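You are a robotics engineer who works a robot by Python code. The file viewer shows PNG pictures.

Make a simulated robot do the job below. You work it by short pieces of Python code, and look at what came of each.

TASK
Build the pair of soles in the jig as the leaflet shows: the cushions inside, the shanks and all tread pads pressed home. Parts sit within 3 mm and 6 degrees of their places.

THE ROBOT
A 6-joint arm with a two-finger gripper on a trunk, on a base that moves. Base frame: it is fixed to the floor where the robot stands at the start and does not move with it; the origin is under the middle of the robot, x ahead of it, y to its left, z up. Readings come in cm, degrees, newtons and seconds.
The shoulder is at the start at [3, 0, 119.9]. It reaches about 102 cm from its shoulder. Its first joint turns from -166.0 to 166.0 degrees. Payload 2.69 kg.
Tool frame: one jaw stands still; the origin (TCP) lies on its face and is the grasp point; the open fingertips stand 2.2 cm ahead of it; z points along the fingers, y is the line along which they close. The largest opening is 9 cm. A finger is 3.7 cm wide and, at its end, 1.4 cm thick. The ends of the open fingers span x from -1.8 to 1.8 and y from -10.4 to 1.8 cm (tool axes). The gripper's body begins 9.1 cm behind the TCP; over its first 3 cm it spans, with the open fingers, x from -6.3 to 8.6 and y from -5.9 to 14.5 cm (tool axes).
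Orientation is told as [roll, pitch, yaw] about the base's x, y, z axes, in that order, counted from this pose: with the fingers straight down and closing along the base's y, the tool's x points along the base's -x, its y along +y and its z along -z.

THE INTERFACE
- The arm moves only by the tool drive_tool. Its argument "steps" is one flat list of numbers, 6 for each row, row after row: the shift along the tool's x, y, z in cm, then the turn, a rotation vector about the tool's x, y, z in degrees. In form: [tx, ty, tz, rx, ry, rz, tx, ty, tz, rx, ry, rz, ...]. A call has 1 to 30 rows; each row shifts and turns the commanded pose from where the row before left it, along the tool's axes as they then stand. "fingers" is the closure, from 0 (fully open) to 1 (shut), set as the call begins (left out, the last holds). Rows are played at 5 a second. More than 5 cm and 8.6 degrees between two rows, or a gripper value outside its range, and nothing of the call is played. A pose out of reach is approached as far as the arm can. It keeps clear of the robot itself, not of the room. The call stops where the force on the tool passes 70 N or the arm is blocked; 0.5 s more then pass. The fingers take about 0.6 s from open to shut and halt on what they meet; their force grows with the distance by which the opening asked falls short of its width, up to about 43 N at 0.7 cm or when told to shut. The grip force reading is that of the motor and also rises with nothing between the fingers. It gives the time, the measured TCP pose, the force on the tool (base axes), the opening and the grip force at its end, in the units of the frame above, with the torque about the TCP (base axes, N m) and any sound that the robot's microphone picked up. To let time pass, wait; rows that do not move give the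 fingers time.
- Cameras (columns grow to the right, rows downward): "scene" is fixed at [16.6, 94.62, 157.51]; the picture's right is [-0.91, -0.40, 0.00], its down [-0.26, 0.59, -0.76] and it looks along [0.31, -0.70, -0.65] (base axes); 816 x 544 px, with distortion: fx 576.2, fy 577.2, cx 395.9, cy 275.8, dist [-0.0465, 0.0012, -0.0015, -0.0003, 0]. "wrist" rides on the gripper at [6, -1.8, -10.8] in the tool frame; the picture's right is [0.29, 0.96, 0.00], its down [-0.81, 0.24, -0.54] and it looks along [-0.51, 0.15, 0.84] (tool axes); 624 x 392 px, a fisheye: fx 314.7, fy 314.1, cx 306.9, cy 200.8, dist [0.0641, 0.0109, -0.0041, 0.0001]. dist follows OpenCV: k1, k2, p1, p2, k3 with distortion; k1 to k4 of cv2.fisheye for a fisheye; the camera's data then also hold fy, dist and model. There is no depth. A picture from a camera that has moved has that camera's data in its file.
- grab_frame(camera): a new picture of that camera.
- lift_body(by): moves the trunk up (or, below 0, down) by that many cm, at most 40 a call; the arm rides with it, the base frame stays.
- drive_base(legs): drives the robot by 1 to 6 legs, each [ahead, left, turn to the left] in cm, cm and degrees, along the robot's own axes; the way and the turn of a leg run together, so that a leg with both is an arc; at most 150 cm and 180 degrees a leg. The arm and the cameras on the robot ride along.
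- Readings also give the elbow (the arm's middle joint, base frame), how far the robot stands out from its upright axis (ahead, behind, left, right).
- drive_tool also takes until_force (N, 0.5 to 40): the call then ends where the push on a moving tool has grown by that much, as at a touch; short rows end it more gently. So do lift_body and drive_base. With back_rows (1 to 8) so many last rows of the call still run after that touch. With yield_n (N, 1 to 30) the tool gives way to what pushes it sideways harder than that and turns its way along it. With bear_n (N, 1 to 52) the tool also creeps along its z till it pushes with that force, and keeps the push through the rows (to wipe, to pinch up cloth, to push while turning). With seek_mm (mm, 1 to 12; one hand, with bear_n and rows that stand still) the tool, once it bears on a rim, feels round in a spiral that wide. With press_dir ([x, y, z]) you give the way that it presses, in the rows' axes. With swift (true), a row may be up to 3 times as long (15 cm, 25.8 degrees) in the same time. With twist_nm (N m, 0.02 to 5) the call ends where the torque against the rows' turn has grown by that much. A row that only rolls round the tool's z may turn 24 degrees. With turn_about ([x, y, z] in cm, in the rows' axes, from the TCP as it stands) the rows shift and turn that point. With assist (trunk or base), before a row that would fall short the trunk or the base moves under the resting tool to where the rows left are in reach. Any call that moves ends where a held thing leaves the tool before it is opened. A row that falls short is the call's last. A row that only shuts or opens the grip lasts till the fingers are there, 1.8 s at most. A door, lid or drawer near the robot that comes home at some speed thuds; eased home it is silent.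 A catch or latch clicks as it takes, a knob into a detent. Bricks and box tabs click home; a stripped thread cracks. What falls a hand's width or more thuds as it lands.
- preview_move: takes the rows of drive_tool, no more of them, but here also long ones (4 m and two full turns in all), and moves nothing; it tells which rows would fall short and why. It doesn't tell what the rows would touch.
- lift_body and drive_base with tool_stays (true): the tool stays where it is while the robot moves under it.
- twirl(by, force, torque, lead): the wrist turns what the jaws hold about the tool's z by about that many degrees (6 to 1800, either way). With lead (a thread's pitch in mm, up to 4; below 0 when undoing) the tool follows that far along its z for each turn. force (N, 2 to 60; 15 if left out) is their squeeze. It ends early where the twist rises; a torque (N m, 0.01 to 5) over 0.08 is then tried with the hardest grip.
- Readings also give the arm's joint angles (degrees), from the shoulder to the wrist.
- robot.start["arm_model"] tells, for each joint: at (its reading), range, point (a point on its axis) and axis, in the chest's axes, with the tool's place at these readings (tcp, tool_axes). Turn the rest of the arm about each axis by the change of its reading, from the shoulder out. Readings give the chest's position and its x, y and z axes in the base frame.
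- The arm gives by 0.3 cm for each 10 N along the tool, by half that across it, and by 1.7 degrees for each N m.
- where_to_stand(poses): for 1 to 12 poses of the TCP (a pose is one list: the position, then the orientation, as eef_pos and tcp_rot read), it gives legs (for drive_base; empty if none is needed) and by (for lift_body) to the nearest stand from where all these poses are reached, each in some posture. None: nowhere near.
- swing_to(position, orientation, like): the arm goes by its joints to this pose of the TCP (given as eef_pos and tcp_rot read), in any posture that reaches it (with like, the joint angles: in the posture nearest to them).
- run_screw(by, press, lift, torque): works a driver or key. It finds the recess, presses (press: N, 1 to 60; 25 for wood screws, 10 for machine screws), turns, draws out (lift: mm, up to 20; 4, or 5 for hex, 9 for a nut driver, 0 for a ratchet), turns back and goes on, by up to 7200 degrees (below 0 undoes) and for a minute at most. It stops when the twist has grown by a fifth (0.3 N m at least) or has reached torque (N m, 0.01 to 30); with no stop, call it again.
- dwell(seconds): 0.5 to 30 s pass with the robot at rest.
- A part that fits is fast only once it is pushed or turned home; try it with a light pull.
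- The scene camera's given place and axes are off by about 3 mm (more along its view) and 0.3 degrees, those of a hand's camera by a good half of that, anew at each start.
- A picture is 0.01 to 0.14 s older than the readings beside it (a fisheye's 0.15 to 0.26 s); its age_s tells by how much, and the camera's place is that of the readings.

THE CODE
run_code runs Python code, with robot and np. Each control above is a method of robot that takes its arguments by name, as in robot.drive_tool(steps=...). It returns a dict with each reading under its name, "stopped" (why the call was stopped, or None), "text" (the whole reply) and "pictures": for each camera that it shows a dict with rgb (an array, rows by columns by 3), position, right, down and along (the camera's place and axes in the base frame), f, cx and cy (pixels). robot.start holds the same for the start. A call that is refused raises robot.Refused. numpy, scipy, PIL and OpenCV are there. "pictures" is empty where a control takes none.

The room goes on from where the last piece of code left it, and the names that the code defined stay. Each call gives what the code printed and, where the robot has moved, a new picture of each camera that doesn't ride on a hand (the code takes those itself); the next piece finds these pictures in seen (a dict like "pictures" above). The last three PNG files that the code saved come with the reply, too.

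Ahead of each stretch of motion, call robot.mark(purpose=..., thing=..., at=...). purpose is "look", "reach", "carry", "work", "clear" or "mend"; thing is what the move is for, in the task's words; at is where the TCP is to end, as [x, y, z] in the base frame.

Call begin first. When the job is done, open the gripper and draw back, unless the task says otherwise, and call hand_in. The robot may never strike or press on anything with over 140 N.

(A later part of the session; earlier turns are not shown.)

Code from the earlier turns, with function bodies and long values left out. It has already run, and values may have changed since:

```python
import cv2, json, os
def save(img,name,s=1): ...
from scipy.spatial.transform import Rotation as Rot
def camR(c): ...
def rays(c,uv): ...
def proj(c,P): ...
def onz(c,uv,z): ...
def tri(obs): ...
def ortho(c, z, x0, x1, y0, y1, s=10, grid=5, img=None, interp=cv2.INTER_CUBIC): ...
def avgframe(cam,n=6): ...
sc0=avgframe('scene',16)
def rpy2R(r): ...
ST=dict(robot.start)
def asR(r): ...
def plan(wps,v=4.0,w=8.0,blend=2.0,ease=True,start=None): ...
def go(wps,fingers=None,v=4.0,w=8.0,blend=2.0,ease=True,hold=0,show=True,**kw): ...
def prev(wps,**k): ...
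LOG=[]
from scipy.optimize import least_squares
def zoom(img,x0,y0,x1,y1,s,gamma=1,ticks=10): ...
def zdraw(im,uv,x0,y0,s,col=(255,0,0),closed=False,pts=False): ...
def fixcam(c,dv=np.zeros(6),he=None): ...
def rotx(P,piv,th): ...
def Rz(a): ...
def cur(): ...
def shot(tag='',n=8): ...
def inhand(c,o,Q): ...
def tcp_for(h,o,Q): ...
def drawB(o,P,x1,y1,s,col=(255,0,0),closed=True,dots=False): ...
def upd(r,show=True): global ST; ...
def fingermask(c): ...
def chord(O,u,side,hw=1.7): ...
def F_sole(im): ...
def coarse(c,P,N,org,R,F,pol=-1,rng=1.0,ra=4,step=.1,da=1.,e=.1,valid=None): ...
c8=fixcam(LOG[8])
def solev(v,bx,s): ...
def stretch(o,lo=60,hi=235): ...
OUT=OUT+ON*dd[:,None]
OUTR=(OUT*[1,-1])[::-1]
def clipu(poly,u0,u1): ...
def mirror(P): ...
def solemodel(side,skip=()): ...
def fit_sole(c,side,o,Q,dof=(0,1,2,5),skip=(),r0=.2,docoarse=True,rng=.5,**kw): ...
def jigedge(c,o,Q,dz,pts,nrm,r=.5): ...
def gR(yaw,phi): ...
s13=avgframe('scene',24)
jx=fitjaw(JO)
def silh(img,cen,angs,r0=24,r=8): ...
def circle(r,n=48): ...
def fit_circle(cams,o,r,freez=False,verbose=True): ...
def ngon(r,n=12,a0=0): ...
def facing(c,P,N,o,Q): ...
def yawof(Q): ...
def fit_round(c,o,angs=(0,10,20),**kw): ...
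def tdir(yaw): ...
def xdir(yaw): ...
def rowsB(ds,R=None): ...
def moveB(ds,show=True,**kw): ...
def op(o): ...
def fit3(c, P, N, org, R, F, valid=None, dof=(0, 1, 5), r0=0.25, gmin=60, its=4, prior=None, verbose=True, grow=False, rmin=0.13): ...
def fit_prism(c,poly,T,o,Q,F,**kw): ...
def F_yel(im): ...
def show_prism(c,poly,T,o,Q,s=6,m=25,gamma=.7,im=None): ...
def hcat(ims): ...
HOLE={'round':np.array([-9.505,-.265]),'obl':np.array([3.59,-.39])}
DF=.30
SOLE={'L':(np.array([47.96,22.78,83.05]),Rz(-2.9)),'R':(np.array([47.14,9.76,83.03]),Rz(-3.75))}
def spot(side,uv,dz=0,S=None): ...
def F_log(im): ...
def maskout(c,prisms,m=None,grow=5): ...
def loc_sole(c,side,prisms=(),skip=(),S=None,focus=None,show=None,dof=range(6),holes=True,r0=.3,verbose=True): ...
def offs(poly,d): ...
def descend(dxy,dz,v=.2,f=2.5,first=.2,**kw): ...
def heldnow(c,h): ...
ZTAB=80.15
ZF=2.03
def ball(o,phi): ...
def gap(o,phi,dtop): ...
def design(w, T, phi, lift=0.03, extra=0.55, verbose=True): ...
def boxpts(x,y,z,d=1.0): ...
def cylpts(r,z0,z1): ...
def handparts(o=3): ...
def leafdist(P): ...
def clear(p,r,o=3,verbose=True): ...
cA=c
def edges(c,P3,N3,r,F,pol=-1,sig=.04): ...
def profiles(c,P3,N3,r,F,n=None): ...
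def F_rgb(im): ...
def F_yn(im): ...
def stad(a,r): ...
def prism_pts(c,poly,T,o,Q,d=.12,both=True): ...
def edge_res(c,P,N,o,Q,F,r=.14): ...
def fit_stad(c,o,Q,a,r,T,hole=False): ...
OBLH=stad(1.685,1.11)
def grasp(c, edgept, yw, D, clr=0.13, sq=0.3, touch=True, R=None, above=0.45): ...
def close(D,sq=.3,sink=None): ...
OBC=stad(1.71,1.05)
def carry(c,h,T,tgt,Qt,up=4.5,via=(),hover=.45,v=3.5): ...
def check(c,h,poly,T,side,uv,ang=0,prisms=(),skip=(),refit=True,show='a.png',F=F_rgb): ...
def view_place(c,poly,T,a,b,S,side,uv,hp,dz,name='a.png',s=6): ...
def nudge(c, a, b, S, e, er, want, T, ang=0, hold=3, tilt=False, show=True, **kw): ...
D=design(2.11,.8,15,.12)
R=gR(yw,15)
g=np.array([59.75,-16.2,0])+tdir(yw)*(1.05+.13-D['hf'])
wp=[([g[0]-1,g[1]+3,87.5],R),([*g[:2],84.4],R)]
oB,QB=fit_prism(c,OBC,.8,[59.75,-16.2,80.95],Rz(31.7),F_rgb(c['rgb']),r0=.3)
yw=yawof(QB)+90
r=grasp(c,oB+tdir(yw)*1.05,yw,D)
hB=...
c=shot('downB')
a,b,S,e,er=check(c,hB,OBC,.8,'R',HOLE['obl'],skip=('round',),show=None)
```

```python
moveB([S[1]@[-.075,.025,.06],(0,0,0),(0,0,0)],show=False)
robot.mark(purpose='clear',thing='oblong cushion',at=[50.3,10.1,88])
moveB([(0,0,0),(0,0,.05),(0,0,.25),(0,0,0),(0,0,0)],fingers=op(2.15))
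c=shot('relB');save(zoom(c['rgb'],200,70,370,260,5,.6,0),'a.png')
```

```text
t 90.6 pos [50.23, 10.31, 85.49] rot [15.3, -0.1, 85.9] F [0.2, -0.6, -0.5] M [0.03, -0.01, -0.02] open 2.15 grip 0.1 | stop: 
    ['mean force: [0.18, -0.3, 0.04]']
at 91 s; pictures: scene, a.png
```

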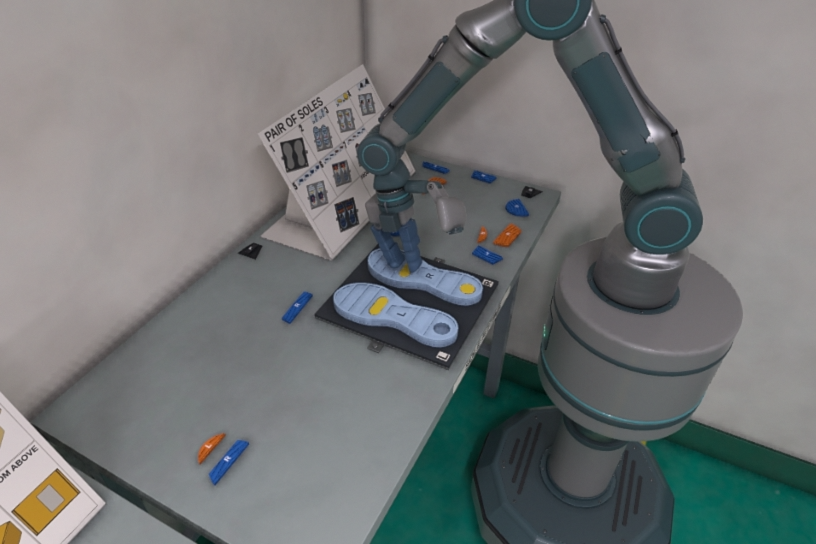

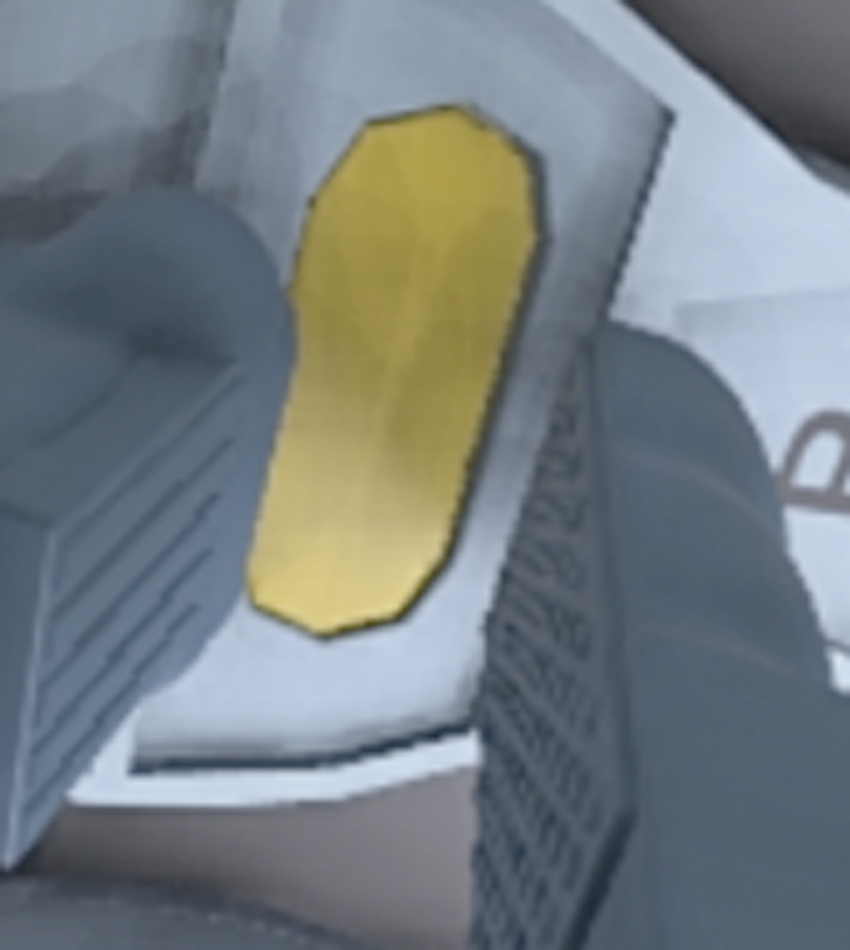

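```python
def adjcam(c,x):
    d=dict(c);M=camR(c)@Rot.from_rotvec(np.radians(x[3:])).as_matrix().T;d['right'],d['down'],d['along']=M;d['position']=c['position']+x[:3];return d
known=[(sc0,'L',np.array([48.97,-17.54,82.44]),Rz(-96.09),(.3,1.5)),(sc0,'R',np.array([76.55,26.9,82.42]),Rz(83.83),(.3,1.)),(s13,'L',np.array([47.96,22.78,83.03]),Rz(-2.9),(.3,.95)),(s13,'R',np.array([47.14,9.76,83.02]),Rz(-3.75),(.25,1.05))]
XS=np.zeros(6)
for it in range(3):
    obs=[]
    for k,side,o,Q,off in known:
        kk=adjcam(k,XS)
        a,b=fit_sole(kk,side,o+(np.r_[off,0] if it==0 else 0),Q,dof=(0,1,5),rng=.8 if it==0 else .3,r0=.35,verbose=False)
        O=(OUT if side=='L' else OUTR)[::12];O3=np.c_[O,np.zeros(len(O))];obs.append((o+O3@Q.T,proj(kk,a+O3@b.T)))
        if it==2: print(a-o,yawof(Q.T@b))
    s=least_squares(lambda x:np.concatenate([((proj(adjcam(sc0,x),P)-uv)/1.0).ravel() for P,uv in obs]+[x/[.35,.35,.35,.3,.3,.3]]),XS);XS=s.x
print(XS)
def scene(n=16): return adjcam(avgframe('scene',n),XS)
sN=scene(24)
k1=fixcam(LOG[1]);k0=fixcam(LOG[0])
save(hcat([zoom(k1['rgb'],200,170,330,392,4,.8),zoom(k0['rgb'],110,250,230,392,6,.8)]),'a.png')
save(zoom(sN['rgb'],330,0,470,200,5,.8),'b.png')
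```

```text
[ 0.092 -0.049  0.   ] -0.152938803869995
[-0.025 -0.045  0.   ] -0.2522293284003508
[0.022 0.073 0.   ] -0.11877262843789667
[-0.053 -0.007  0.   ] -0.23907416824251676
[-0.138 -0.018  0.655 -0.096  0.286 -0.078]
at 91 s; pictures: a.png, b.png
```

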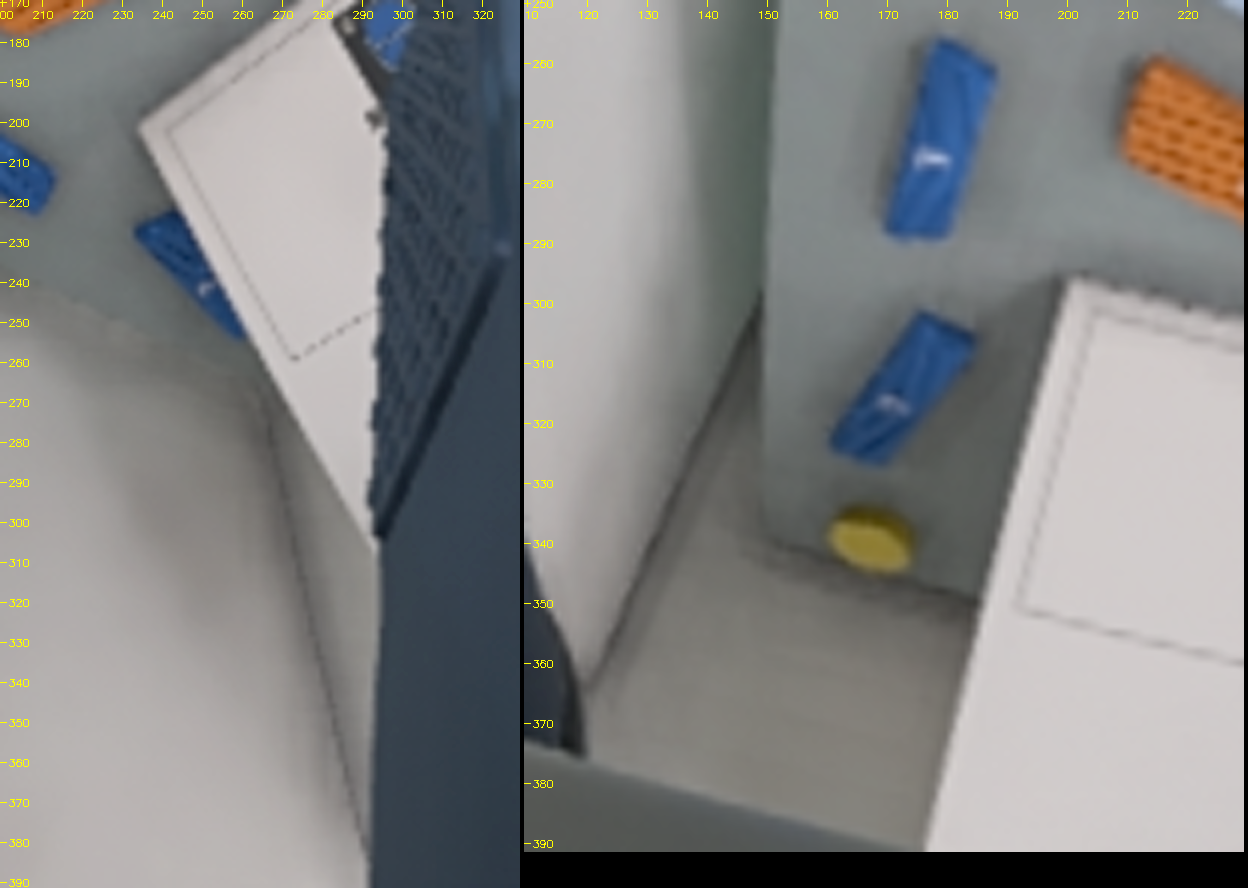

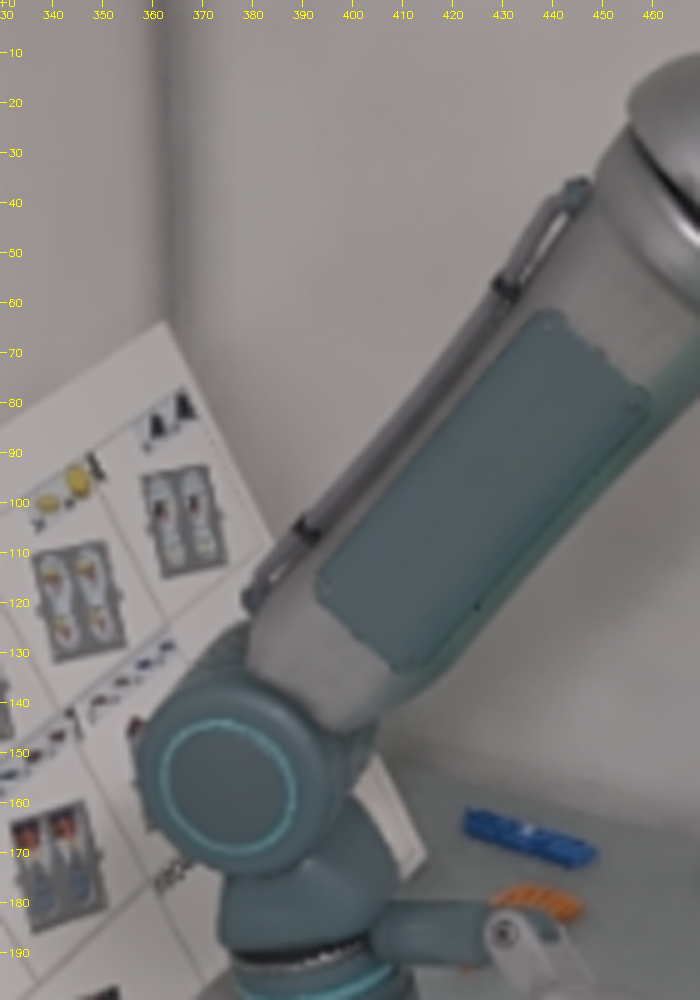

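```python
sc0c=adjcam(sc0,XS)
def vline(obs):
    A=[];B=[]
    for c,uvs in obs:
        d=rays(c,uvs)[:,:2];d/=np.linalg.norm(d,axis=1,keepdims=True);print('  az',np.degrees(np.arctan2(d[:,1],d[:,0])));d=d.mean(0);n=np.array([-d[1],d[0]]);A.append(n);B.append(n@c['position'][:2])
    x=np.linalg.lstsq(np.array(A),np.array(B),rcond=None)[0];print(x,np.array(A)@x-B);return x
cor=vline([(k0,[(148.5,300),(135,330),(120.5,364)]),(k1,[(266.5,275),(277,330),(290.5,380)]),(sc0c,[(362.5,5),(363.5,30),(364.7,58)])])
print('cushion',onz(k0,[(167.3,340.3)],81.0),'strip',onz(k0,[(175.5,301.5),(184.5,305.5),(169.5,327),(160.5,323.5)],81.0))
print('table corner',onz(k0,[(150,339),(185,349.5),(151,260)],80.15))
print('leaflet br',tri([(k0,(199.5,295.5)),(k1,(234,201)),(sc0c,(240+877/5,50+603/5))]),'bl',tri([(k1,(508.5,5)),(sc0c,(240+458/5,50+1045/5)),(cA,(273,11))]))
bl2=onz(sc0c,[(240+458/5,50+1045/5)],80.15)[0]; br2=onz(sc0c,[(240+877/5,50+603/5)],80.15)[0];U2=(br2-bl2)/np.linalg.norm(br2-bl2)
d=rays(sc0c,[(240+90/5,50+415/5)])[0]; tl2=sc0c['position']+((bl2-sc0c['position'])@U2)/(d@U2)*d
d=rays(sc0c,[(240+613/5,50+72/5)])[0]; tr2=sc0c['position']+((br2-sc0c['position'])@U2)/(d@U2)*d
print(bl2,br2,tl2,tr2)
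for k,uv in [(k0,[(186.5,345),(177,390)]),(k1,[(262,252),(290,303)])]:
    for d in rays(k,uv):
        v=(tr2-br2)/np.linalg.norm(tr2-br2);n=np.cross(U2,v);t=((br2-k['position'])@n)/(d@n);print('  right edge',k['position']+t*d,((k['position']+t*d)-br2)@U2)
save(hcat([ortho(k0,80.9,62,92,-46,-26,28,grid=2),ortho(c8,80.15,68,98,0,24,28,grid=2)]),'a.png')
```

```text
az [-16.998 -16.99  -16.972]
  az [-39.367 -39.604 -39.263]
  az [-63.174 -63.201 -63.24 ]
[ 86.967 -44.999] [ 0.003 -0.005  0.002]
cushion [[ 83.068 -36.531  81.   ]] strip [[ 68.695 -34.811  81.   ]
 [ 69.19  -33.131  81.   ]
 [ 77.606 -35.977  81.   ]
 [ 77.205 -37.825  81.   ]]
table corner [[ 86.089 -40.811  80.15 ]
 [ 86.685 -32.847  80.15 ]
 [ 60.593 -39.495  80.15 ]]
leaflet br (array([ 65.582, -30.589,  80.679]), [0.1, 0.11, 0.06]) bl (array([67.7  , 11.445, 80.691]), [0.13, 0.06, 0.12])
[68.124 10.866 80.15 ] [ 65.863 -31.458  80.15 ] [ 83.063  10.068 106.361] [ 81.072 -32.27  106.059]
  right edge [ 70.47  -30.866  87.922] -0.8363642759784745
  right edge [ 74.351 -30.783  94.507] -1.1269972303690516
  right edge [ 69.958 -30.954  87.06 ] -0.7213246585929909
  right edge [ 73.775 -31.261  93.572] -0.618857729926936
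at 91 s; pictures: a.png
```

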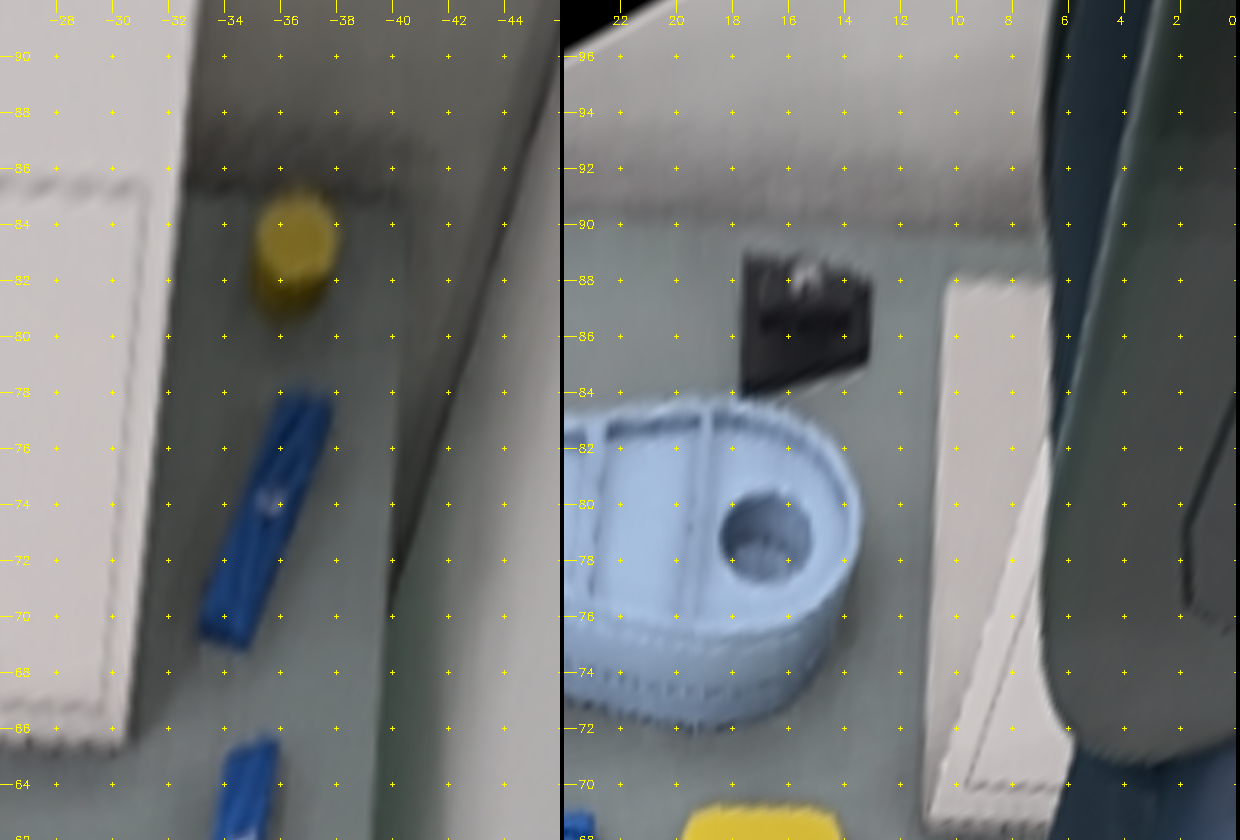

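```python
WALL=dict(back=lambda P:((87.0+.055*(P[:,1]+45))-P[:,0])*.998,right=lambda P:(P[:,1]-(-45.0+.055*(87-P[:,0])))*.998)
v_=(tl2-bl2)/np.linalg.norm(tl2-bl2)
LEAF=dict(bl=np.array([67.7,11.45,80.65])-v_*.55,br=np.array([65.58,-30.65,80.65])-v_*.55,V=v_,H=30.3)
cB=fixcam(LOG[-1]);
HV=[(sc0c,k0),(adjcam(s13,XS),fixcam(LOG[13])),(sN,cB)]
print(type(s))
def handview(sc,k,shapes=(),s=7,half=62,cen=(0,3,-12)):
    p,R=k['p'],k['R'];u=proj(sc,p+R@np.array(cen))[0];x0,y0=int(max(u[0]-half,0)),int(max(u[1]-half-8,0))
    im=zoom(sc['rgb'],x0,y0,x0+2*half,y0+2*half+16,s,.8,10)
    for P,col in shapes:
        uv=proj(sc,p+P@R.T);hull=cv2.convexHull(uv.astype(np.float32))[:,0];zdraw(im,hull,x0,y0,s,col,True)
    return im
hp=handparts()
save(hcat([handview(a,b,[(hp['block'],(255,0,0)),(hp['cam'],(0,255,0)),(hp['body'],(0,255,255)),(hp['wrist'],(255,0,255))],s=5) for a,b in HV]),'a.png')
```

```text
<class 'scipy.optimize._optimize.OptimizeResult'>
at 91 s; pictures: a.png
```

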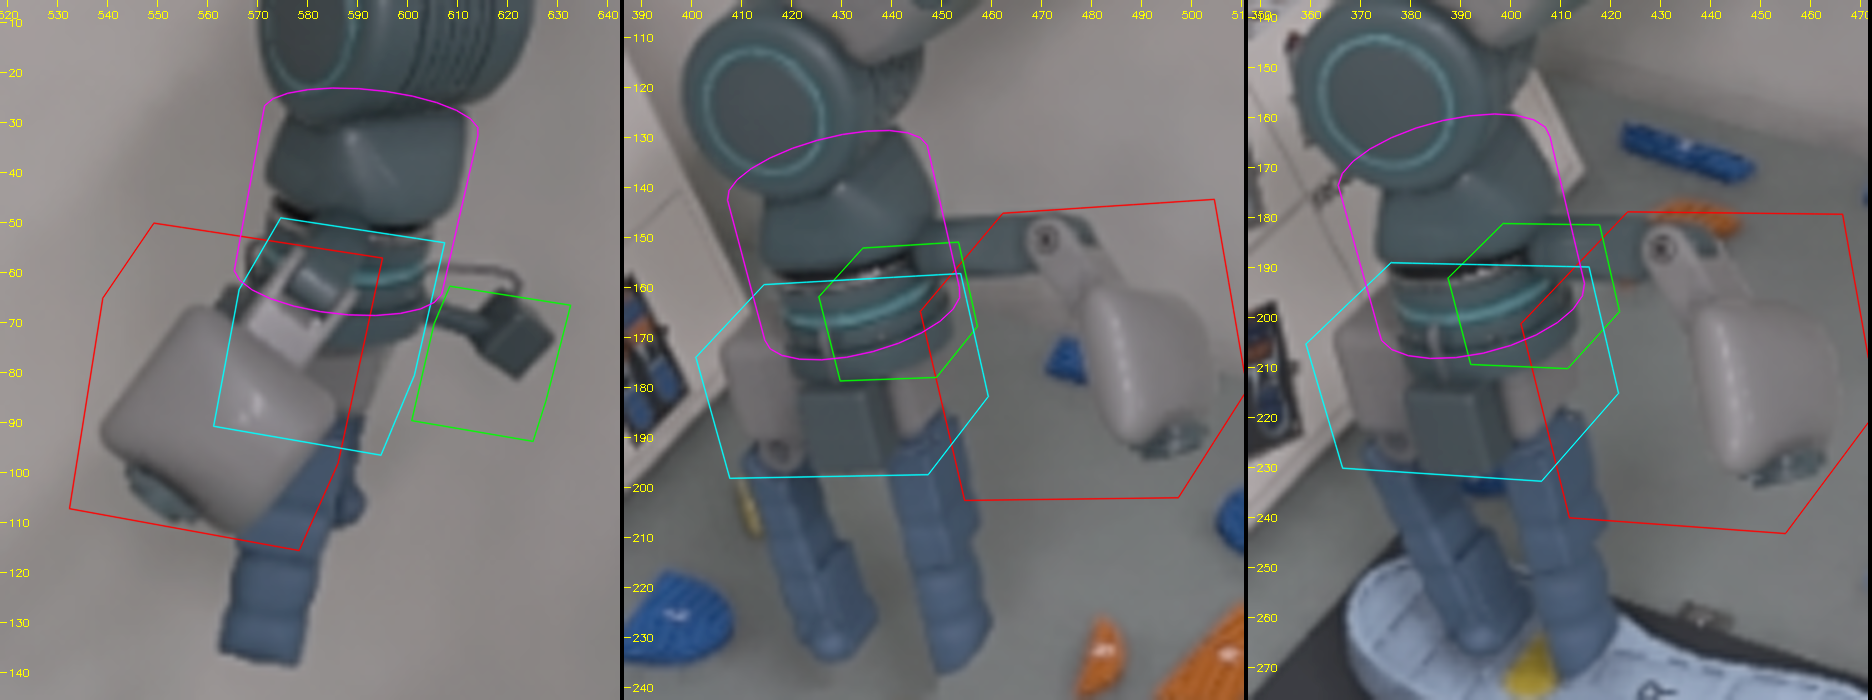

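```python
from scipy.optimize import minimize
def movpts(o):
    th=np.interp(o,[0,3.61,5.89,7,7.69,9],[56.5,34.3,20.5,13.4,8.8,0])
    P=np.array([(x,y,z) for x in (-2,0,2) for y,z in [(-9,-.6),(-9.6,.1),(-10.6,-.1),(-11,-1.2),(-9.9,-3.5),(-8.6,-6),(-7.3,-8.2),(-6.2,-9.6),(-7.3,-3.5)]])
    return rotx(P,jx[:2],th)
_HP={}
def handparts(o=3):
    o=round(o,1)
    if o not in _HP:
        Rb=Rot.from_euler('y',35,degrees=True).as_matrix();blk=boxpts((-2.9,2.9),(-2.3,2.3),(-2.9,2.9),1.2)@Rb.T+[-2.5,12.2,-12.2];blk[:,0]=np.clip(blk[:,0],-6.3,1.3)
        _HP[o]=dict(fixed=np.vstack([boxpts((-1.8,1.8),(0,1.5),(-2,1.4),1.5),boxpts((-1.9,1.9),(0,2.6),(-9,-2),1.5)]),mov=movpts(o),
          body=boxpts((-2.5,2.5),(-5.9,2.8),(-13.5,-8.5),1.3),cam=boxpts((4,8.6),(-3.4,-.2),(-13.5,-9.2),1.3),block=np.vstack([blk,boxpts((-2,1.2),(3,11),(-17.5,-14),1.5)]),wrist=np.vstack([cylpts(3.4,-11,-15),cylpts(3.8,-15,-20)]))
    return _HP[o]
def armpts(p,R,sh):
    wc=np.array(p)+R@[0,0,-23.8];d=wc-sh;L=np.linalg.norm(d);hz=np.r_[d[:2],0]/np.linalg.norm(d[:2])
    # elbow of the 2-link arm, up
    a,b=40.8,37.6;x=(L*L+a*a-b*b)/(2*L);hh=np.sqrt(max(a*a-x*x,0));u=d/L;up=np.array([0,0,1.])-u*u[2];up/=np.linalg.norm(up)
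    el=sh+u*x+up*(hh+2);f=(wc-el)/np.linalg.norm(wc-el);ax=np.cross(f,R[:,2]);ax/=np.linalg.norm(ax)
    e1=np.cross(ax,f);t=np.linspace(0,2*np.pi,16,endpoint=False)
    house=np.vstack([wc+ax*s+3.6*(np.outer(np.cos(t),f)+np.outer(np.sin(t),e1)) for s in (-4.3,0,4.3)])
    fore=np.vstack([wc-f*s+4.0*(np.outer(np.cos(t),ax)+np.outer(np.sin(t),e1)) for s in np.arange(3,30,2.)])
    return house,fore,L
def shoulder(): return np.array(ST['chest position'])+Rz(ST['robot x, y, heading'][2])@[2.82,.12,0]
def clear(p,r,o=3,verbose=True,sh=None):
    R=asR(r);parts={k:np.array(p)+v@R.T for k,v in handparts(o).items()}
    parts['house'],parts['fore'],L=armpts(p,R,shoulder() if sh is None else sh);ks=list(parts)
    m=np.array([(leafdist(P).min()-.2,WALL['back'](P).min(),WALL['right'](P).min(),9 if k in('fixed','mov') else P[:,2].min()-81.5) for k,P in parts.items()])
    if verbose: print('clear: '+', '.join('%s %.1f (%s)'%(n,m[:,i].min(),ks[m[:,i].argmin()]) for i,n in enumerate(['leaflet','back','right','table'])),'reach %.1f'%L)
    return m
def leafdist(P):
    u=(LEAF['br']-LEAF['bl']);Wd=np.linalg.norm(u);u=u/Wd;v=LEAF['V'];n=np.cross(u,v);q=P-LEAF['bl']
    a,b,c_=q@u,q@v,q@n;return np.sqrt((a-np.clip(a,0,Wd))**2+(b-np.clip(b,0,LEAF['H']))**2+c_**2)
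def gR3(yaw,phi,psi):
    # psi>0 leans the hand toward the tool's +x (camera side)
    return rpy2R([0,0,yaw])@Rot.from_euler('y',-psi,degrees=True).as_matrix()@Rot.from_euler('x',-phi,degrees=True).as_matrix()
SH=np.array([11.3,-9,103.2])
def softmin(m): return -np.log(np.exp(-6*m.ravel()).sum())/6
def graspm(cen,y,phi):
    yaw,psi,xo=y;R=gR3(yaw,phi,psi);p=np.r_[cen,82.25]+tdir(yaw)*(1.6-1.4*np.tan(np.radians(phi)))+xdir(yaw)*(xo+1.4*np.tan(np.radians(psi)));return p,R
for cen in [(83.05,-36.5),(80.5,-36.5),(80.5,-35.5),(80.5,-34.5),(79.5,-34),(79,-33.6)]:
    for phi in (2,7):
        s=minimize(lambda y:-softmin(clear(*graspm(cen,y,phi),3.4,False,SH)),[108,3,0],method='Powell',bounds=[(80,140),(-10,10),(-.8,.8)])
        print(cen,phi,s.x.round(1),end=' ');clear(*graspm(cen,s.x,phi),3.4,True,SH)
```

```text
(83.05, -36.5) 2 [86.9 -2.4 -0.8] clear: leaflet 0.1 (block), back -0.9 (mov), right 0.9 (cam), table 8.9 (body) reach 75.7
(83.05, -36.5) 7 [106.5  -5.2  -0.8] clear: leaflet -0.2 (fore), back -1.5 (mov), right 1.8 (cam), table 8.2 (body) reach 76.3
(80.5, -36.5) 2 [115.1  -4.8  -0.1] clear: leaflet 0.4 (wrist), back 1.4 (cam), right 0.6 (block), table 8.8 (body) reach 72.4
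(80.5, -36.5) 7 [110.   -2.5  -0.8] clear: leaflet 0.2 (fore), back 0.8 (cam), right 1.3 (cam), table 8.3 (body) reach 74.4
(80.5, -35.5) 2 [112.5   1.   -0. ] clear: leaflet 0.4 (house), back 1.1 (cam), right 0.8 (cam), table 9.0 (body) reach 73.9
(80.5, -35.5) 7 [92.6  4.1 -0.8] clear: leaflet 0.2 (house), back 0.7 (body), right 0.4 (cam), table 8.3 (body) reach 75.9
(80.5, -34.5) 2 [99.7  3.   0. ] clear: leaflet 0.4 (house), back 1.3 (mov), right 0.8 (cam), table 8.9 (body) reach 73.9
(80.5, -34.5) 7 [93.7  6.2 -0.8] clear: leaflet 0.3 (house), back 0.6 (house), right 0.9 (cam), table 8.2 (body) reach 75.9
(79.5, -34) 2 [107.9   6.7  -0. ] clear: leaflet 0.6 (house), back 2.0 (mov), right 0.7 (cam), table 8.7 (body) reach 74.0
(79.5, -34) 7 [114.    2.3   0.1] clear: leaflet 0.1 (fore), back 0.7 (cam), right 2.2 (block), table 8.4 (body) reach 74.5
(79, -33.6) 2 [110.4   8.2   0. ] clear: leaflet 0.7 (house), back 2.2 (cam), right 0.8 (cam), table 8.5 (cam) reach 73.9
(79, -33.6) 7 [107.6   5.5  -0. ] clear: leaflet 0.1 (fore), back 1.6 (body), right 1.8 (cam), table 8.2 (body) reach 74.7
at 91 s; pictures: none, as the robot has not moved
```

```python
def best(f,x0s,bounds):
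    r=[minimize(f,x0,method='SLSQP',bounds=bounds,options=dict(eps=1e-2,maxiter=60)) for x0 in x0s];return min(r,key=lambda s:s.fun).x
for SHy in (-9,-12):
  SH=np.array([11.3,SHy,103.2])
  for cen in [(80.3,-34.5),(79,-33.8),(77,-35),(75,-35),(73,-35)]:
    for phi in (1,6):
        x=best(lambda y:-softmin(clear(*graspm(cen,y,phi),3.4,False,SH)),[[108,3,0],[115,8,0]],[(80,140),(-12,12),(-.8,.8)])
        print(SHy,cen,phi,x.round(1),end=' ');clear(*graspm(cen,x,phi),3.4,True,SH)
SH=np.array([11.3,-9,103.2])
def dragm(cen,y):
    yaw,phi,psi,xo=y;R=gR3(yaw,phi,psi);tip=np.r_[cen,80.95]
    return tip-R@[xo,0.1,ZF]+[0,0,abs(np.sin(np.radians(psi)))*(1.55-np.sign(psi)*xo)*0],R
for x0s in ([[110,-20,0,0],[115,-10,5,.5]],[[-80,50,0,0],[-70,60,0,0],[-100,65,0,0]]):
    x=best(lambda y:-softmin(np.r_[clear(*dragm((83.05,-36.5),y),0,False,SH),clear(*dragm((80.3,-34.8),y),0,False,SH)]),x0s,[(-140,140),(-40,75),(-12,12),(-1.4,1.4)])
    print('drag',x.round(1));clear(*dragm((83.05,-36.5),x),0,True,SH);clear(*dragm((80.3,-34.8),x),0,True,SH)
```

```text
-9 (80.3, -34.5) 1 [112.8   8.5  -0.8] clear: leaflet 0.8 (house), back 1.1 (cam), right 0.7 (cam), table 8.5 (cam) reach 74.8
-9 (80.3, -34.5) 6 [102.8   8.9  -0.8] clear: leaflet 0.6 (house), back 0.6 (body), right 0.6 (cam), table 8.1 (body) reach 76.2
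-9 (79, -33.8) 1 [113.2  10.3  -0.8] clear: leaflet 1.0 (house), back 2.2 (cam), right 1.0 (cam), table 8.2 (cam) reach 73.9
-9 (79, -33.8) 6 [82.4  9.  -0.8] clear: leaflet 0.5 (house), back 2.5 (mov), right 0.6 (cam), table 8.1 (cam) reach 73.9
-9 (77, -35) 1 [112.8   4.8  -0.8] clear: leaflet 1.0 (wrist), back 4.7 (cam), right 0.8 (cam), table 8.9 (body) reach 70.8
-9 (77, -35) 6 [112.2   8.2  -0.8] clear: leaflet 0.7 (house), back 3.3 (cam), right 0.6 (cam), table 8.1 (body) reach 73.4
-9 (75, -35) 1 [113.1   3.6  -0.8] clear: leaflet 0.9 (wrist), back 6.8 (cam), right 1.0 (cam), table 9.0 (body) reach 68.6
-9 (75, -35) 6 [112.4   6.6  -0.8] clear: leaflet 0.9 (wrist), back 5.5 (cam), right 0.9 (cam), table 8.2 (body) reach 71.0
-9 (73, -35) 1 [108.2   0.4  -0.1] clear: leaflet 0.8 (body), back 9.0 (mov), right 0.8 (cam), table 9.0 (fixed) reach 66.2
-9 (73, -35) 6 [112.1   5.9  -0.8] clear: leaflet 0.9 (wrist), back 7.6 (cam), right 0.9 (cam), table 8.3 (body) reach 69.0
-12 (80.3, -34.5) 1 [112.6   8.3  -0.8] clear: leaflet 0.8 (house), back 1.1 (cam), right 0.7 (cam), table 8.6 (cam) reach 73.6
-12 (80.3, -34.5) 6 [102.9   9.1  -0.8] clear: leaflet 0.6 (house), back 0.6 (body), right 0.5 (cam), table 8.1 (cam) reach 75.2
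-12 (79, -33.8) 1 [113.1  10.4  -0.8] clear: leaflet 1.0 (house), back 2.2 (cam), right 0.9 (cam), table 8.2 (cam) reach 72.8
-12 (79, -33.8) 6 [110.1  12.   -0.7] clear: leaflet 0.8 (house), back 1.1 (house), right 0.9 (cam), table 7.6 (cam) reach 74.8
-12 (77, -35) 1 [112.8   4.8  -0.8] clear: leaflet 0.9 (house), back 4.7 (cam), right 0.8 (cam), table 8.9 (body) reach 69.7
-12 (77, -35) 6 [109.2   6.3  -0.7] clear: leaflet 0.6 (house), back 3.9 (cam), right 0.8 (cam), table 8.3 (body) reach 71.7
-12 (75, -35) 1 [113.1   3.6  -0.8] clear: leaflet 0.9 (wrist), back 6.8 (cam), right 1.0 (cam), table 9.0 (body) reach 67.5
-12 (75, -35) 6 [112.4   6.8  -0.8] clear: leaflet 0.9 (wrist), back 5.4 (cam), right 0.8 (cam), table 8.2 (body) reach 70.0
-12 (73, -35) 1 [108.1   0.4  -0.1] clear: leaflet 0.8 (body), back 9.0 (mov), right 0.8 (cam), table 9.0 (fixed) reach 65.0
-12 (73, -35) 6 [112.1   5.9  -0.8] clear: leaflet 0.9 (wrist), back 7.6 (cam), right 0.9 (cam), table 8.3 (body) reach 67.9
drag [111.4 -20.   -5.5   0.7]
clear: leaflet 1.5 (wrist), back 1.7 (mov), right 0.3 (cam), table 3.7 (block) reach 68.5
clear: leaflet 0.1 (wrist), back 4.5 (mov), right 1.8 (cam), table 3.7 (block) reach 65.3
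drag [-81.1  48.8   0.6  -1.3]
clear: leaflet -0.1 (cam), back 2.3 (block), right 0.7 (house), table 1.8 (body) reach 60.0
clear: leaflet -0.1 (cam), back 5.1 (block), right 1.9 (house), table 1.8 (body) reach 56.8
at 91 s; pictures: none, as the robot has not moved
```

```python
ims=[]
for (a,k),sh in zip(HV,[np.array([2.86,0,119.99]),shoulder(),shoulder()]):
    house,fore,L=armpts(k['p'],k['R'],sh);loc=lambda P:(P-k['p'])@k['R'];hp=handparts(k['open'])
    ims.append(handview(a,k,[(hp['block'][:-1][hp['block'][:-1,1]>9.6],(255,0,0)),(hp['cam'],(0,255,0)),(hp['body'],(0,255,255)),(hp['wrist'],(255,0,255)),(loc(house),(255,255,0)),(loc(fore),(255,128,0)),(hp['mov'],(255,255,255))],s=4,half=75,cen=(0,3,-17)))
save(hcat(ims),'a.png')
print(ST['text'])
```

```text
t: 90.6
eef_pos: [50.23, 10.31, 85.49]
tcp_rot: [15.3, -0.1, 85.9]
wrist_force: [0.2, -0.6, -0.5]
mean force: [0.18, -0.3, 0.04]
moment: [0.03, -0.01, -0.02]
opening: 2.15
grip_force: 0.1
joint angles: [-11.4, 30.2, 0.0, 113.1, 5.2, 51.3, -78.4]
elbow: [30.96, 5.07, 136.34]
joints allow a turn about the tool's z of: [250.0, -90.0]
trunk travel left (down, up): [-10.1, 43.9]
robot x, y, heading: [4.9, -0.41, 0.2]
stands out: [57.1, 27.0, 27.0, 27.0]
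chest position: [5.13, -0.01, 103.14]
chest axes: [[1.0, 0.0, -0.0029], [0.0, 1.0, -0.0005], [0.0029, 0.0005, 1.0]]
at 91 s; pictures: a.png
```

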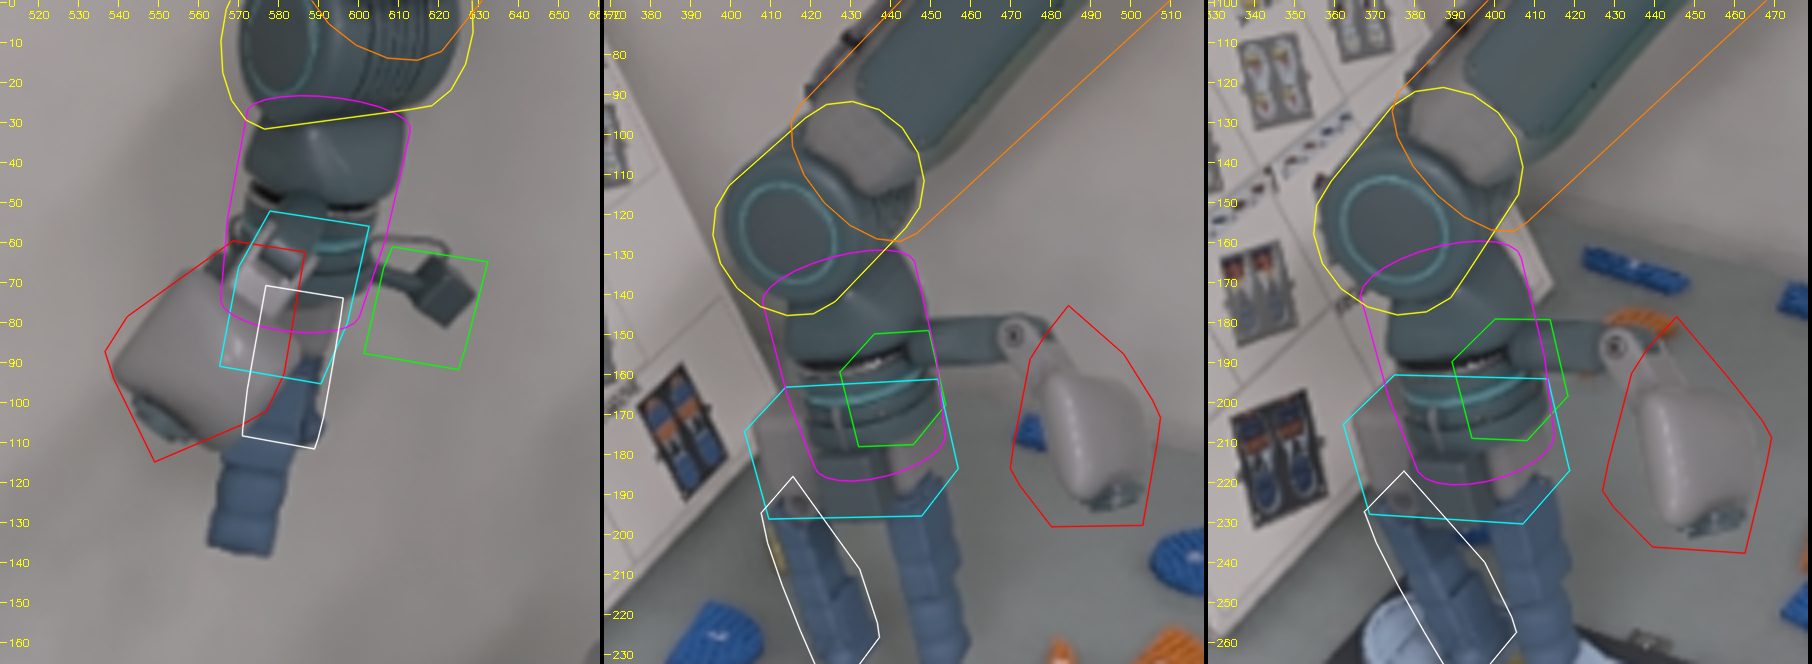

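```python
def handparts(o=3):
    o=round(o,1)
    if o not in _HP:
        Rb=Rot.from_euler('y',35,degrees=True).as_matrix();blk=boxpts((-3.1,3.1),(-2.2,2.2),(-3.1,3.1),1.2)@Rb.T+[-2.2,12.2,-12.2];blk[:,0]=np.clip(blk[:,0],-6.3,1.9)
        _HP[o]=dict(fixed=np.vstack([boxpts((-1.8,1.8),(0,1.5),(-2,1.4),1.5),boxpts((-1.9,1.9),(0,2.6),(-9,-2),1.5)]),mov=movpts(o),
          body=boxpts((-2.3,2.3),(-5.9,2.8),(-13.5,-8.5),1.0),cam=boxpts((4.5,8.6),(-3.3,-.3),(-13.3,-9.2),1.3),block=np.vstack([blk,boxpts((-2,1.2),(3,11),(-17.5,-14),1.0)]),wrist=np.vstack([cylpts(3.3,-11,-15),cylpts(3.7,-15,-20)]))
    return _HP[o]
_HP.clear()
def pathclear(wps,o,sh=None,start=None,v=1.0,w=2.0,blend=2.0,verbose=True):
    p,R=cur() if start is None else start;rows=plan(wps,v=v,w=w,blend=blend,ease=False,start=(p,R));M=[]
    for r in rows:
        p=p+R@r[:3];R=R@Rot.from_rotvec(np.radians(r[3:])).as_matrix();M.append(clear(p,R,o,False,sh))
    M=np.array(M);ks=list(handparts(o))+['house','fore']
    if verbose: print('path: '+', '.join('%s %.1f (%s at %d/%d)'%(n,M[...,i].min(),ks[M[...,i].min(0).argmin()],M[...,i].min(1).argmin(),len(M)) for i,n in enumerate(['leaflet','back','right','table'])))
    return M
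SH=np.array([11.3,-9,103.2])
def wayopt(x,z,phi,o,yaw=112,psi=None,y=None):
    def f(v):
        m=clear((x,v[0] if y is None else y,z),gR3(yaw,phi,v[1] if psi is None else psi),o,False,SH);return -softmin(m[:,[0,2]])+.01*abs(v[1])
    v=best(f,[[-35.5,0]],[(-40,-30),(-12,12)]);yy=v[0] if y is None else y;ps=v[1] if psi is None else psi
    print((x,round(yy,2),z),'phi',phi,'psi',round(ps,1),end=' ');clear((x,yy,z),gR3(yaw,phi,ps),o,True,SH);return (x,yy,z),gR3(yaw,phi,ps)
for x in (64,68,72,76,80,82.3): wayopt(x,85,-18,1.0,psi=0)
for yaw in (108,112,116):
    wayopt(82.3,82.9,-18,1.0,yaw,psi=0);wayopt(79.5,82.9,-18,1.0,yaw,y=-33.9);wayopt(78.6,82.3,4,3.4,yaw,y=-34.2)
```

```text
(64, np.float64(-33.05), 85) phi -18 psi 0 clear: leaflet 1.2 (mov), back 19.2 (mov), right 1.3 (cam), table 6.5 (block) reach 53.3
(68, np.float64(-33.46), 85) phi -18 psi 0 clear: leaflet 0.1 (mov), back 15.2 (mov), right 1.1 (cam), table 6.5 (block) reach 57.0
(72, np.float64(-34.58), 85) phi -18 psi 0 clear: leaflet 0.1 (body), back 11.2 (mov), right 0.2 (cam), table 6.5 (block) reach 61.0
(76, np.float64(-34.51), 85) phi -18 psi 0 clear: leaflet 0.4 (body), back 7.2 (mov), right 0.5 (cam), table 6.5 (block) reach 64.6
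(80, np.float64(-34.2), 85) phi -18 psi 0 clear: leaflet 1.0 (wrist), back 3.2 (mov), right 1.0 (cam), table 6.5 (block) reach 68.0
(82.3, np.float64(-34.23), 85) phi -18 psi 0 clear: leaflet 1.1 (wrist), back 0.9 (mov), right 1.1 (cam), table 6.5 (block) reach 70.2
(82.3, np.float64(-34.42), 82.9) phi -18 psi 0 clear: leaflet 0.9 (house), back 0.9 (mov), right 0.9 (cam), table 4.4 (block) reach 69.8
(79.5, -33.9, 82.9) phi -18 psi 2.1 clear: leaflet 0.8 (wrist), back 3.6 (mov), right 0.8 (cam), table 4.6 (block) reach 67.6
(78.6, -34.2, 82.3) phi 4 psi -0.2 clear: leaflet -0.1 (wrist), back 1.6 (mov), right 2.7 (cam), table 8.9 (body) reach 73.2
(82.3, np.float64(-34.25), 82.9) phi -18 psi 0 clear: leaflet 1.1 (house), back 0.9 (mov), right 1.1 (cam), table 4.4 (block) reach 70.1
(79.5, -33.9, 82.9) phi -18 psi 1.2 clear: leaflet 1.0 (wrist), back 3.7 (mov), right 1.0 (cam), table 4.5 (block) reach 67.7
(78.6, -34.2, 82.3) phi 4 psi 0.7 clear: leaflet -0.0 (wrist), back 1.4 (cam), right 2.7 (block), table 8.8 (body) reach 73.3
(82.3, np.float64(-33.74), 82.9) phi -18 psi 0 clear: leaflet 1.0 (house), back 0.9 (cam), right 0.9 (block), table 4.4 (block) reach 70.2
(79.5, -33.9, 82.9) phi -18 psi -0.5 clear: leaflet 0.8 (wrist), back 3.7 (cam), right 0.7 (block), table 4.4 (block) reach 67.6
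(78.6, -34.2, 82.3) phi 4 psi -0.2 clear: leaflet -0.1 (wrist), back 1.1 (cam), right 2.1 (block), table 8.9 (body) reach 73.0
at 91 s; pictures: none, as the robot has not moved
```

```python
def lat_margins(p,R,o):
    # how far the hand could shift toward the leaflet / toward the right wall, and the back margin
    parts=[np.array(p)+v@R.T for v in handparts(o).values()];h,f,L=armpts(p,R,SH);P=np.vstack(parts+[h,f])
    u=(LEAF['br']-LEAF['bl']);Wd=np.linalg.norm(u);u=u/Wd;v=LEAF['V'];n=np.cross(u,v);q=P-LEAF['bl']
    a,b,c_=q@u-Wd,q@v,q@n;dpl=np.hypot(b-np.clip(b,0,LEAF['H']),c_);k=dpl<1.4
    return (a[k].min()-.1 if k.any() else 9),WALL['right'](P).min(),WALL['back'](P).min()
for x,z,phi,o in [(66,85,-18,1),(69,85,-18,1),(72,85,-18,1),(75,85,-18,1),(78,85,-18,1),(82.3,83,-18,1),(79.6,83,-18,1),(78.6,82.3,4,3.4),(78.3,85,-6,2.8),(75,85,-12,2.8),(72,85,-15,2.8),(69,85,-15,2.8)]:
    out=[]
    for yaw in (96,102,108,114):
        for psi in (-6,0,6,10):
            l,r,b=lat_margins((x,-35,z),gR3(yaw,phi,psi),o);l=min(l,4);out.append(((l+r)/2,yaw,psi,-35+(l-r)/2,b))
    out.sort(reverse=True);print((x,z,phi),' | '.join('m%.1f yaw%d psi%d y%.1f b%.1f'%k for k in out[:5]))
```

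```text
(66, 85, -18) m1.0 yaw96 psi-6 y-34.9 b17.5 | m1.0 yaw102 psi-6 y-34.8 b17.5 | m0.8 yaw108 psi-6 y-34.9 b17.4 | m0.7 yaw96 psi0 y-34.0 b17.4 | m0.5 yaw102 psi0 y-34.1 b17.2
(69, 85, -18) m0.8 yaw96 psi-6 y-35.3 b14.5 | m0.7 yaw96 psi0 y-34.2 b14.4 | m0.6 yaw102 psi-6 y-35.4 b14.5 | m0.5 yaw108 psi-6 y-35.4 b14.4 | m0.4 yaw102 psi0 y-34.3 b14.2
(72, 85, -18) m0.6 yaw96 psi0 y-34.4 b11.4 | m0.6 yaw96 psi-6 y-35.6 b11.5 | m0.5 yaw102 psi-6 y-35.6 b11.5 | m0.5 yaw96 psi6 y-33.3 b11.2 | m0.4 yaw108 psi-6 y-35.6 b11.5
(75, 85, -18) m0.7 yaw96 psi0 y-34.5 b8.4 | m0.7 yaw96 psi6 y-33.3 b8.2 | m0.7 yaw102 psi10 y-32.4 b7.9 | m0.6 yaw96 psi-6 y-35.8 b8.5 | m0.6 yaw96 psi10 y-32.6 b8.2
(78, 85, -18) m0.8 yaw108 psi6 y-33.1 b4.9 | m0.7 yaw108 psi0 y-34.4 b5.2 | m0.7 yaw114 psi6 y-32.8 b4.8 | m0.7 yaw102 psi0 y-34.5 b5.3 | m0.7 yaw114 psi0 y-34.3 b5.2
(82.3, 83, -18) m1.2 yaw114 psi6 y-32.5 b0.5 | m1.1 yaw114 psi0 y-34.0 b0.9 | m1.1 yaw108 psi6 y-33.0 b0.6 | m1.0 yaw102 psi10 y-32.4 b0.6 | m0.9 yaw108 psi10 y-31.9 b0.4
(79.6, 83, -18) m1.0 yaw114 psi0 y-34.0 b3.6 | m1.0 yaw108 psi6 y-33.0 b3.3 | m1.0 yaw114 psi6 y-32.6 b3.2 | m0.9 yaw102 psi10 y-32.4 b3.3 | m0.9 yaw108 psi0 y-34.3 b3.6
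(78.6, 82.3, 4) m0.7 yaw108 psi10 y-34.2 b0.9 | m0.6 yaw102 psi10 y-33.8 b1.1 | m0.6 yaw96 psi10 y-33.5 b1.3 | m0.5 yaw114 psi10 y-34.3 b0.3 | m0.4 yaw108 psi6 y-35.3 b1.2
(78.3, 85, -6) m1.2 yaw114 psi10 y-33.1 b2.6 | m1.0 yaw108 psi10 y-33.0 b2.7 | m0.9 yaw114 psi6 y-33.9 b2.8 | m0.9 yaw108 psi6 y-33.9 b2.8 | m0.9 yaw102 psi10 y-33.0 b2.8
(75, 85, -12) m0.6 yaw102 psi6 y-33.5 b6.9 | m0.6 yaw96 psi0 y-34.8 b7.1 | m0.6 yaw102 psi10 y-32.7 b6.8 | m0.6 yaw108 psi10 y-32.6 b6.7 | m0.6 yaw108 psi6 y-33.6 b6.8
(72, 85, -15) m0.7 yaw96 psi0 y-34.5 b10.2 | m0.6 yaw96 psi-6 y-35.7 b10.2 | m0.6 yaw96 psi6 y-33.3 b10.2 | m0.5 yaw102 psi-6 y-35.8 b10.1 | m0.4 yaw108 psi-6 y-35.9 b10.1
(69, 85, -15) m0.7 yaw96 psi-6 y-35.4 b13.2 | m0.6 yaw96 psi0 y-34.4 b13.2 | m0.6 yaw102 psi-6 y-35.5 b13.1 | m0.5 yaw108 psi-6 y-35.7 b13.1 | m0.4 yaw102 psi0 y-34.5 b13.1
at 91 s; pictures: none, as the robot has not moved
```

```python
p,R=cur()
go([(p+[0,0,3],R),(p+[1,-4,6],gR(92,5))],v=3)
robot.mark(purpose='reach',thing='round cushion',at=[82.4,-34.5,83])
upd(robot.drive_base(legs=[[3.7,-8.6,0]]));print(ST['robot x, y, heading'],ST['chest position']);SH=shoulder()
wp=[((58,-28,88.5),gR3(98,-15,0)),((63,-33.4,86),gR3(98,-18,0))];prev(wp);pathclear(wp,1.0)
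```

```text
t 92.1 pos [51.33, 6.32, 91.47] rot [5.1, 0.0, 92.0] F [-0.6, -0.1, 0.1] M [-0.01, 0.0, 0.0] open 2.15 grip 0.0 | stop: 
t 93.5 pos [54.83, -2.37, 91.43] rot [4.7, -0.2, 92.1] F [0.4, -0.2, 0.5] M [0.02, -0.01, -0.03] open 2.15 grip 0.0 | stop: 
[8.35, -8.49, -0.1] [8.72, -8.59, 103.18]
10 every row is in reach
path: leaflet 2.2 (mov at 33/34), back 20.4 (mov at 33/34), right 1.1 (cam at 33/34), table 7.5 (block at 33/34)
at 94 s; pictures: scene
```

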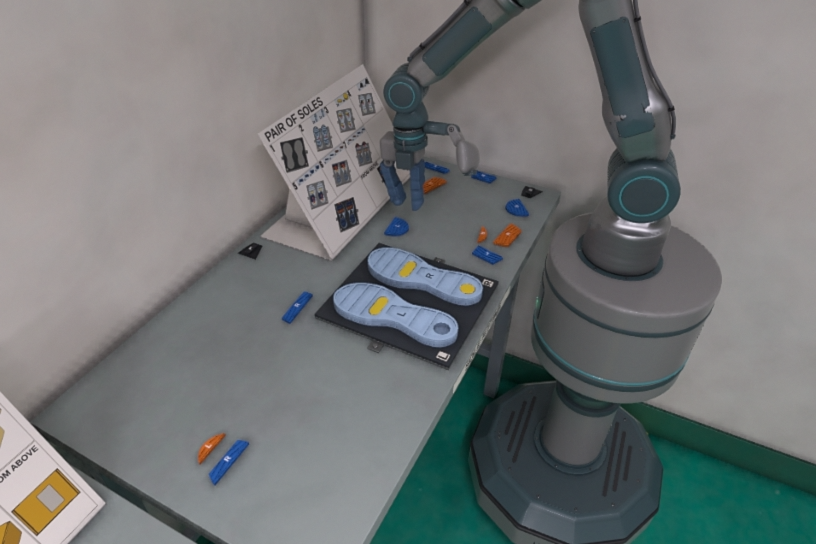

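```python
wp=[((58,-27,88.5),gR3(98,-15,0)),((63,-32.8,86),gR3(98,-18,0))];pathclear(wp,1.0)
go(wp,fingers=op(1.0),v=3.5,hold=4)
c=shot('mouth');cM=c;print(ST['joint angles'])
im=zoom(c['rgb'],0,0,624,392,2,.8,0)
E=np.linspace(LEAF['br'],LEAF['br']+LEAF['V']*30,30);zdraw(im,proj(c,E),0,0,2)
zdraw(im,proj(c,np.linspace([87,-45,60],[87,-45,100],30)),0,0,2,(0,255,0))
zdraw(im,proj(c,np.c_[ngon(1.5)+[83.05,-36.5],np.full(12,81)]),0,0,2,(0,0,255),True)
save(im,'a.png')
sN=scene();save(zoom(sN['rgb'],340,20,540,220,5,.8,0),'b.png')
```

```text
path: leaflet 2.2 (mov at 33/34), back 20.4 (mov at 33/34), right 1.7 (cam at 33/34), table 7.5 (block at 33/34)
t 97.3 pos [62.82, -32.79, 86.0] rot [-18.0, -0.3, 98.1] F [0.2, 0.0, -0.7] M [0.04, 0.0, -0.02] open 0.96 grip 0.0 | stop: 
    ['mean force: [0.02, -0.17, -0.22]']
[29.9, 31.1, 0.0, 110.7, 26.1, 26.1, -150.2]
at 97 s; pictures: scene, a.png, b.png
```

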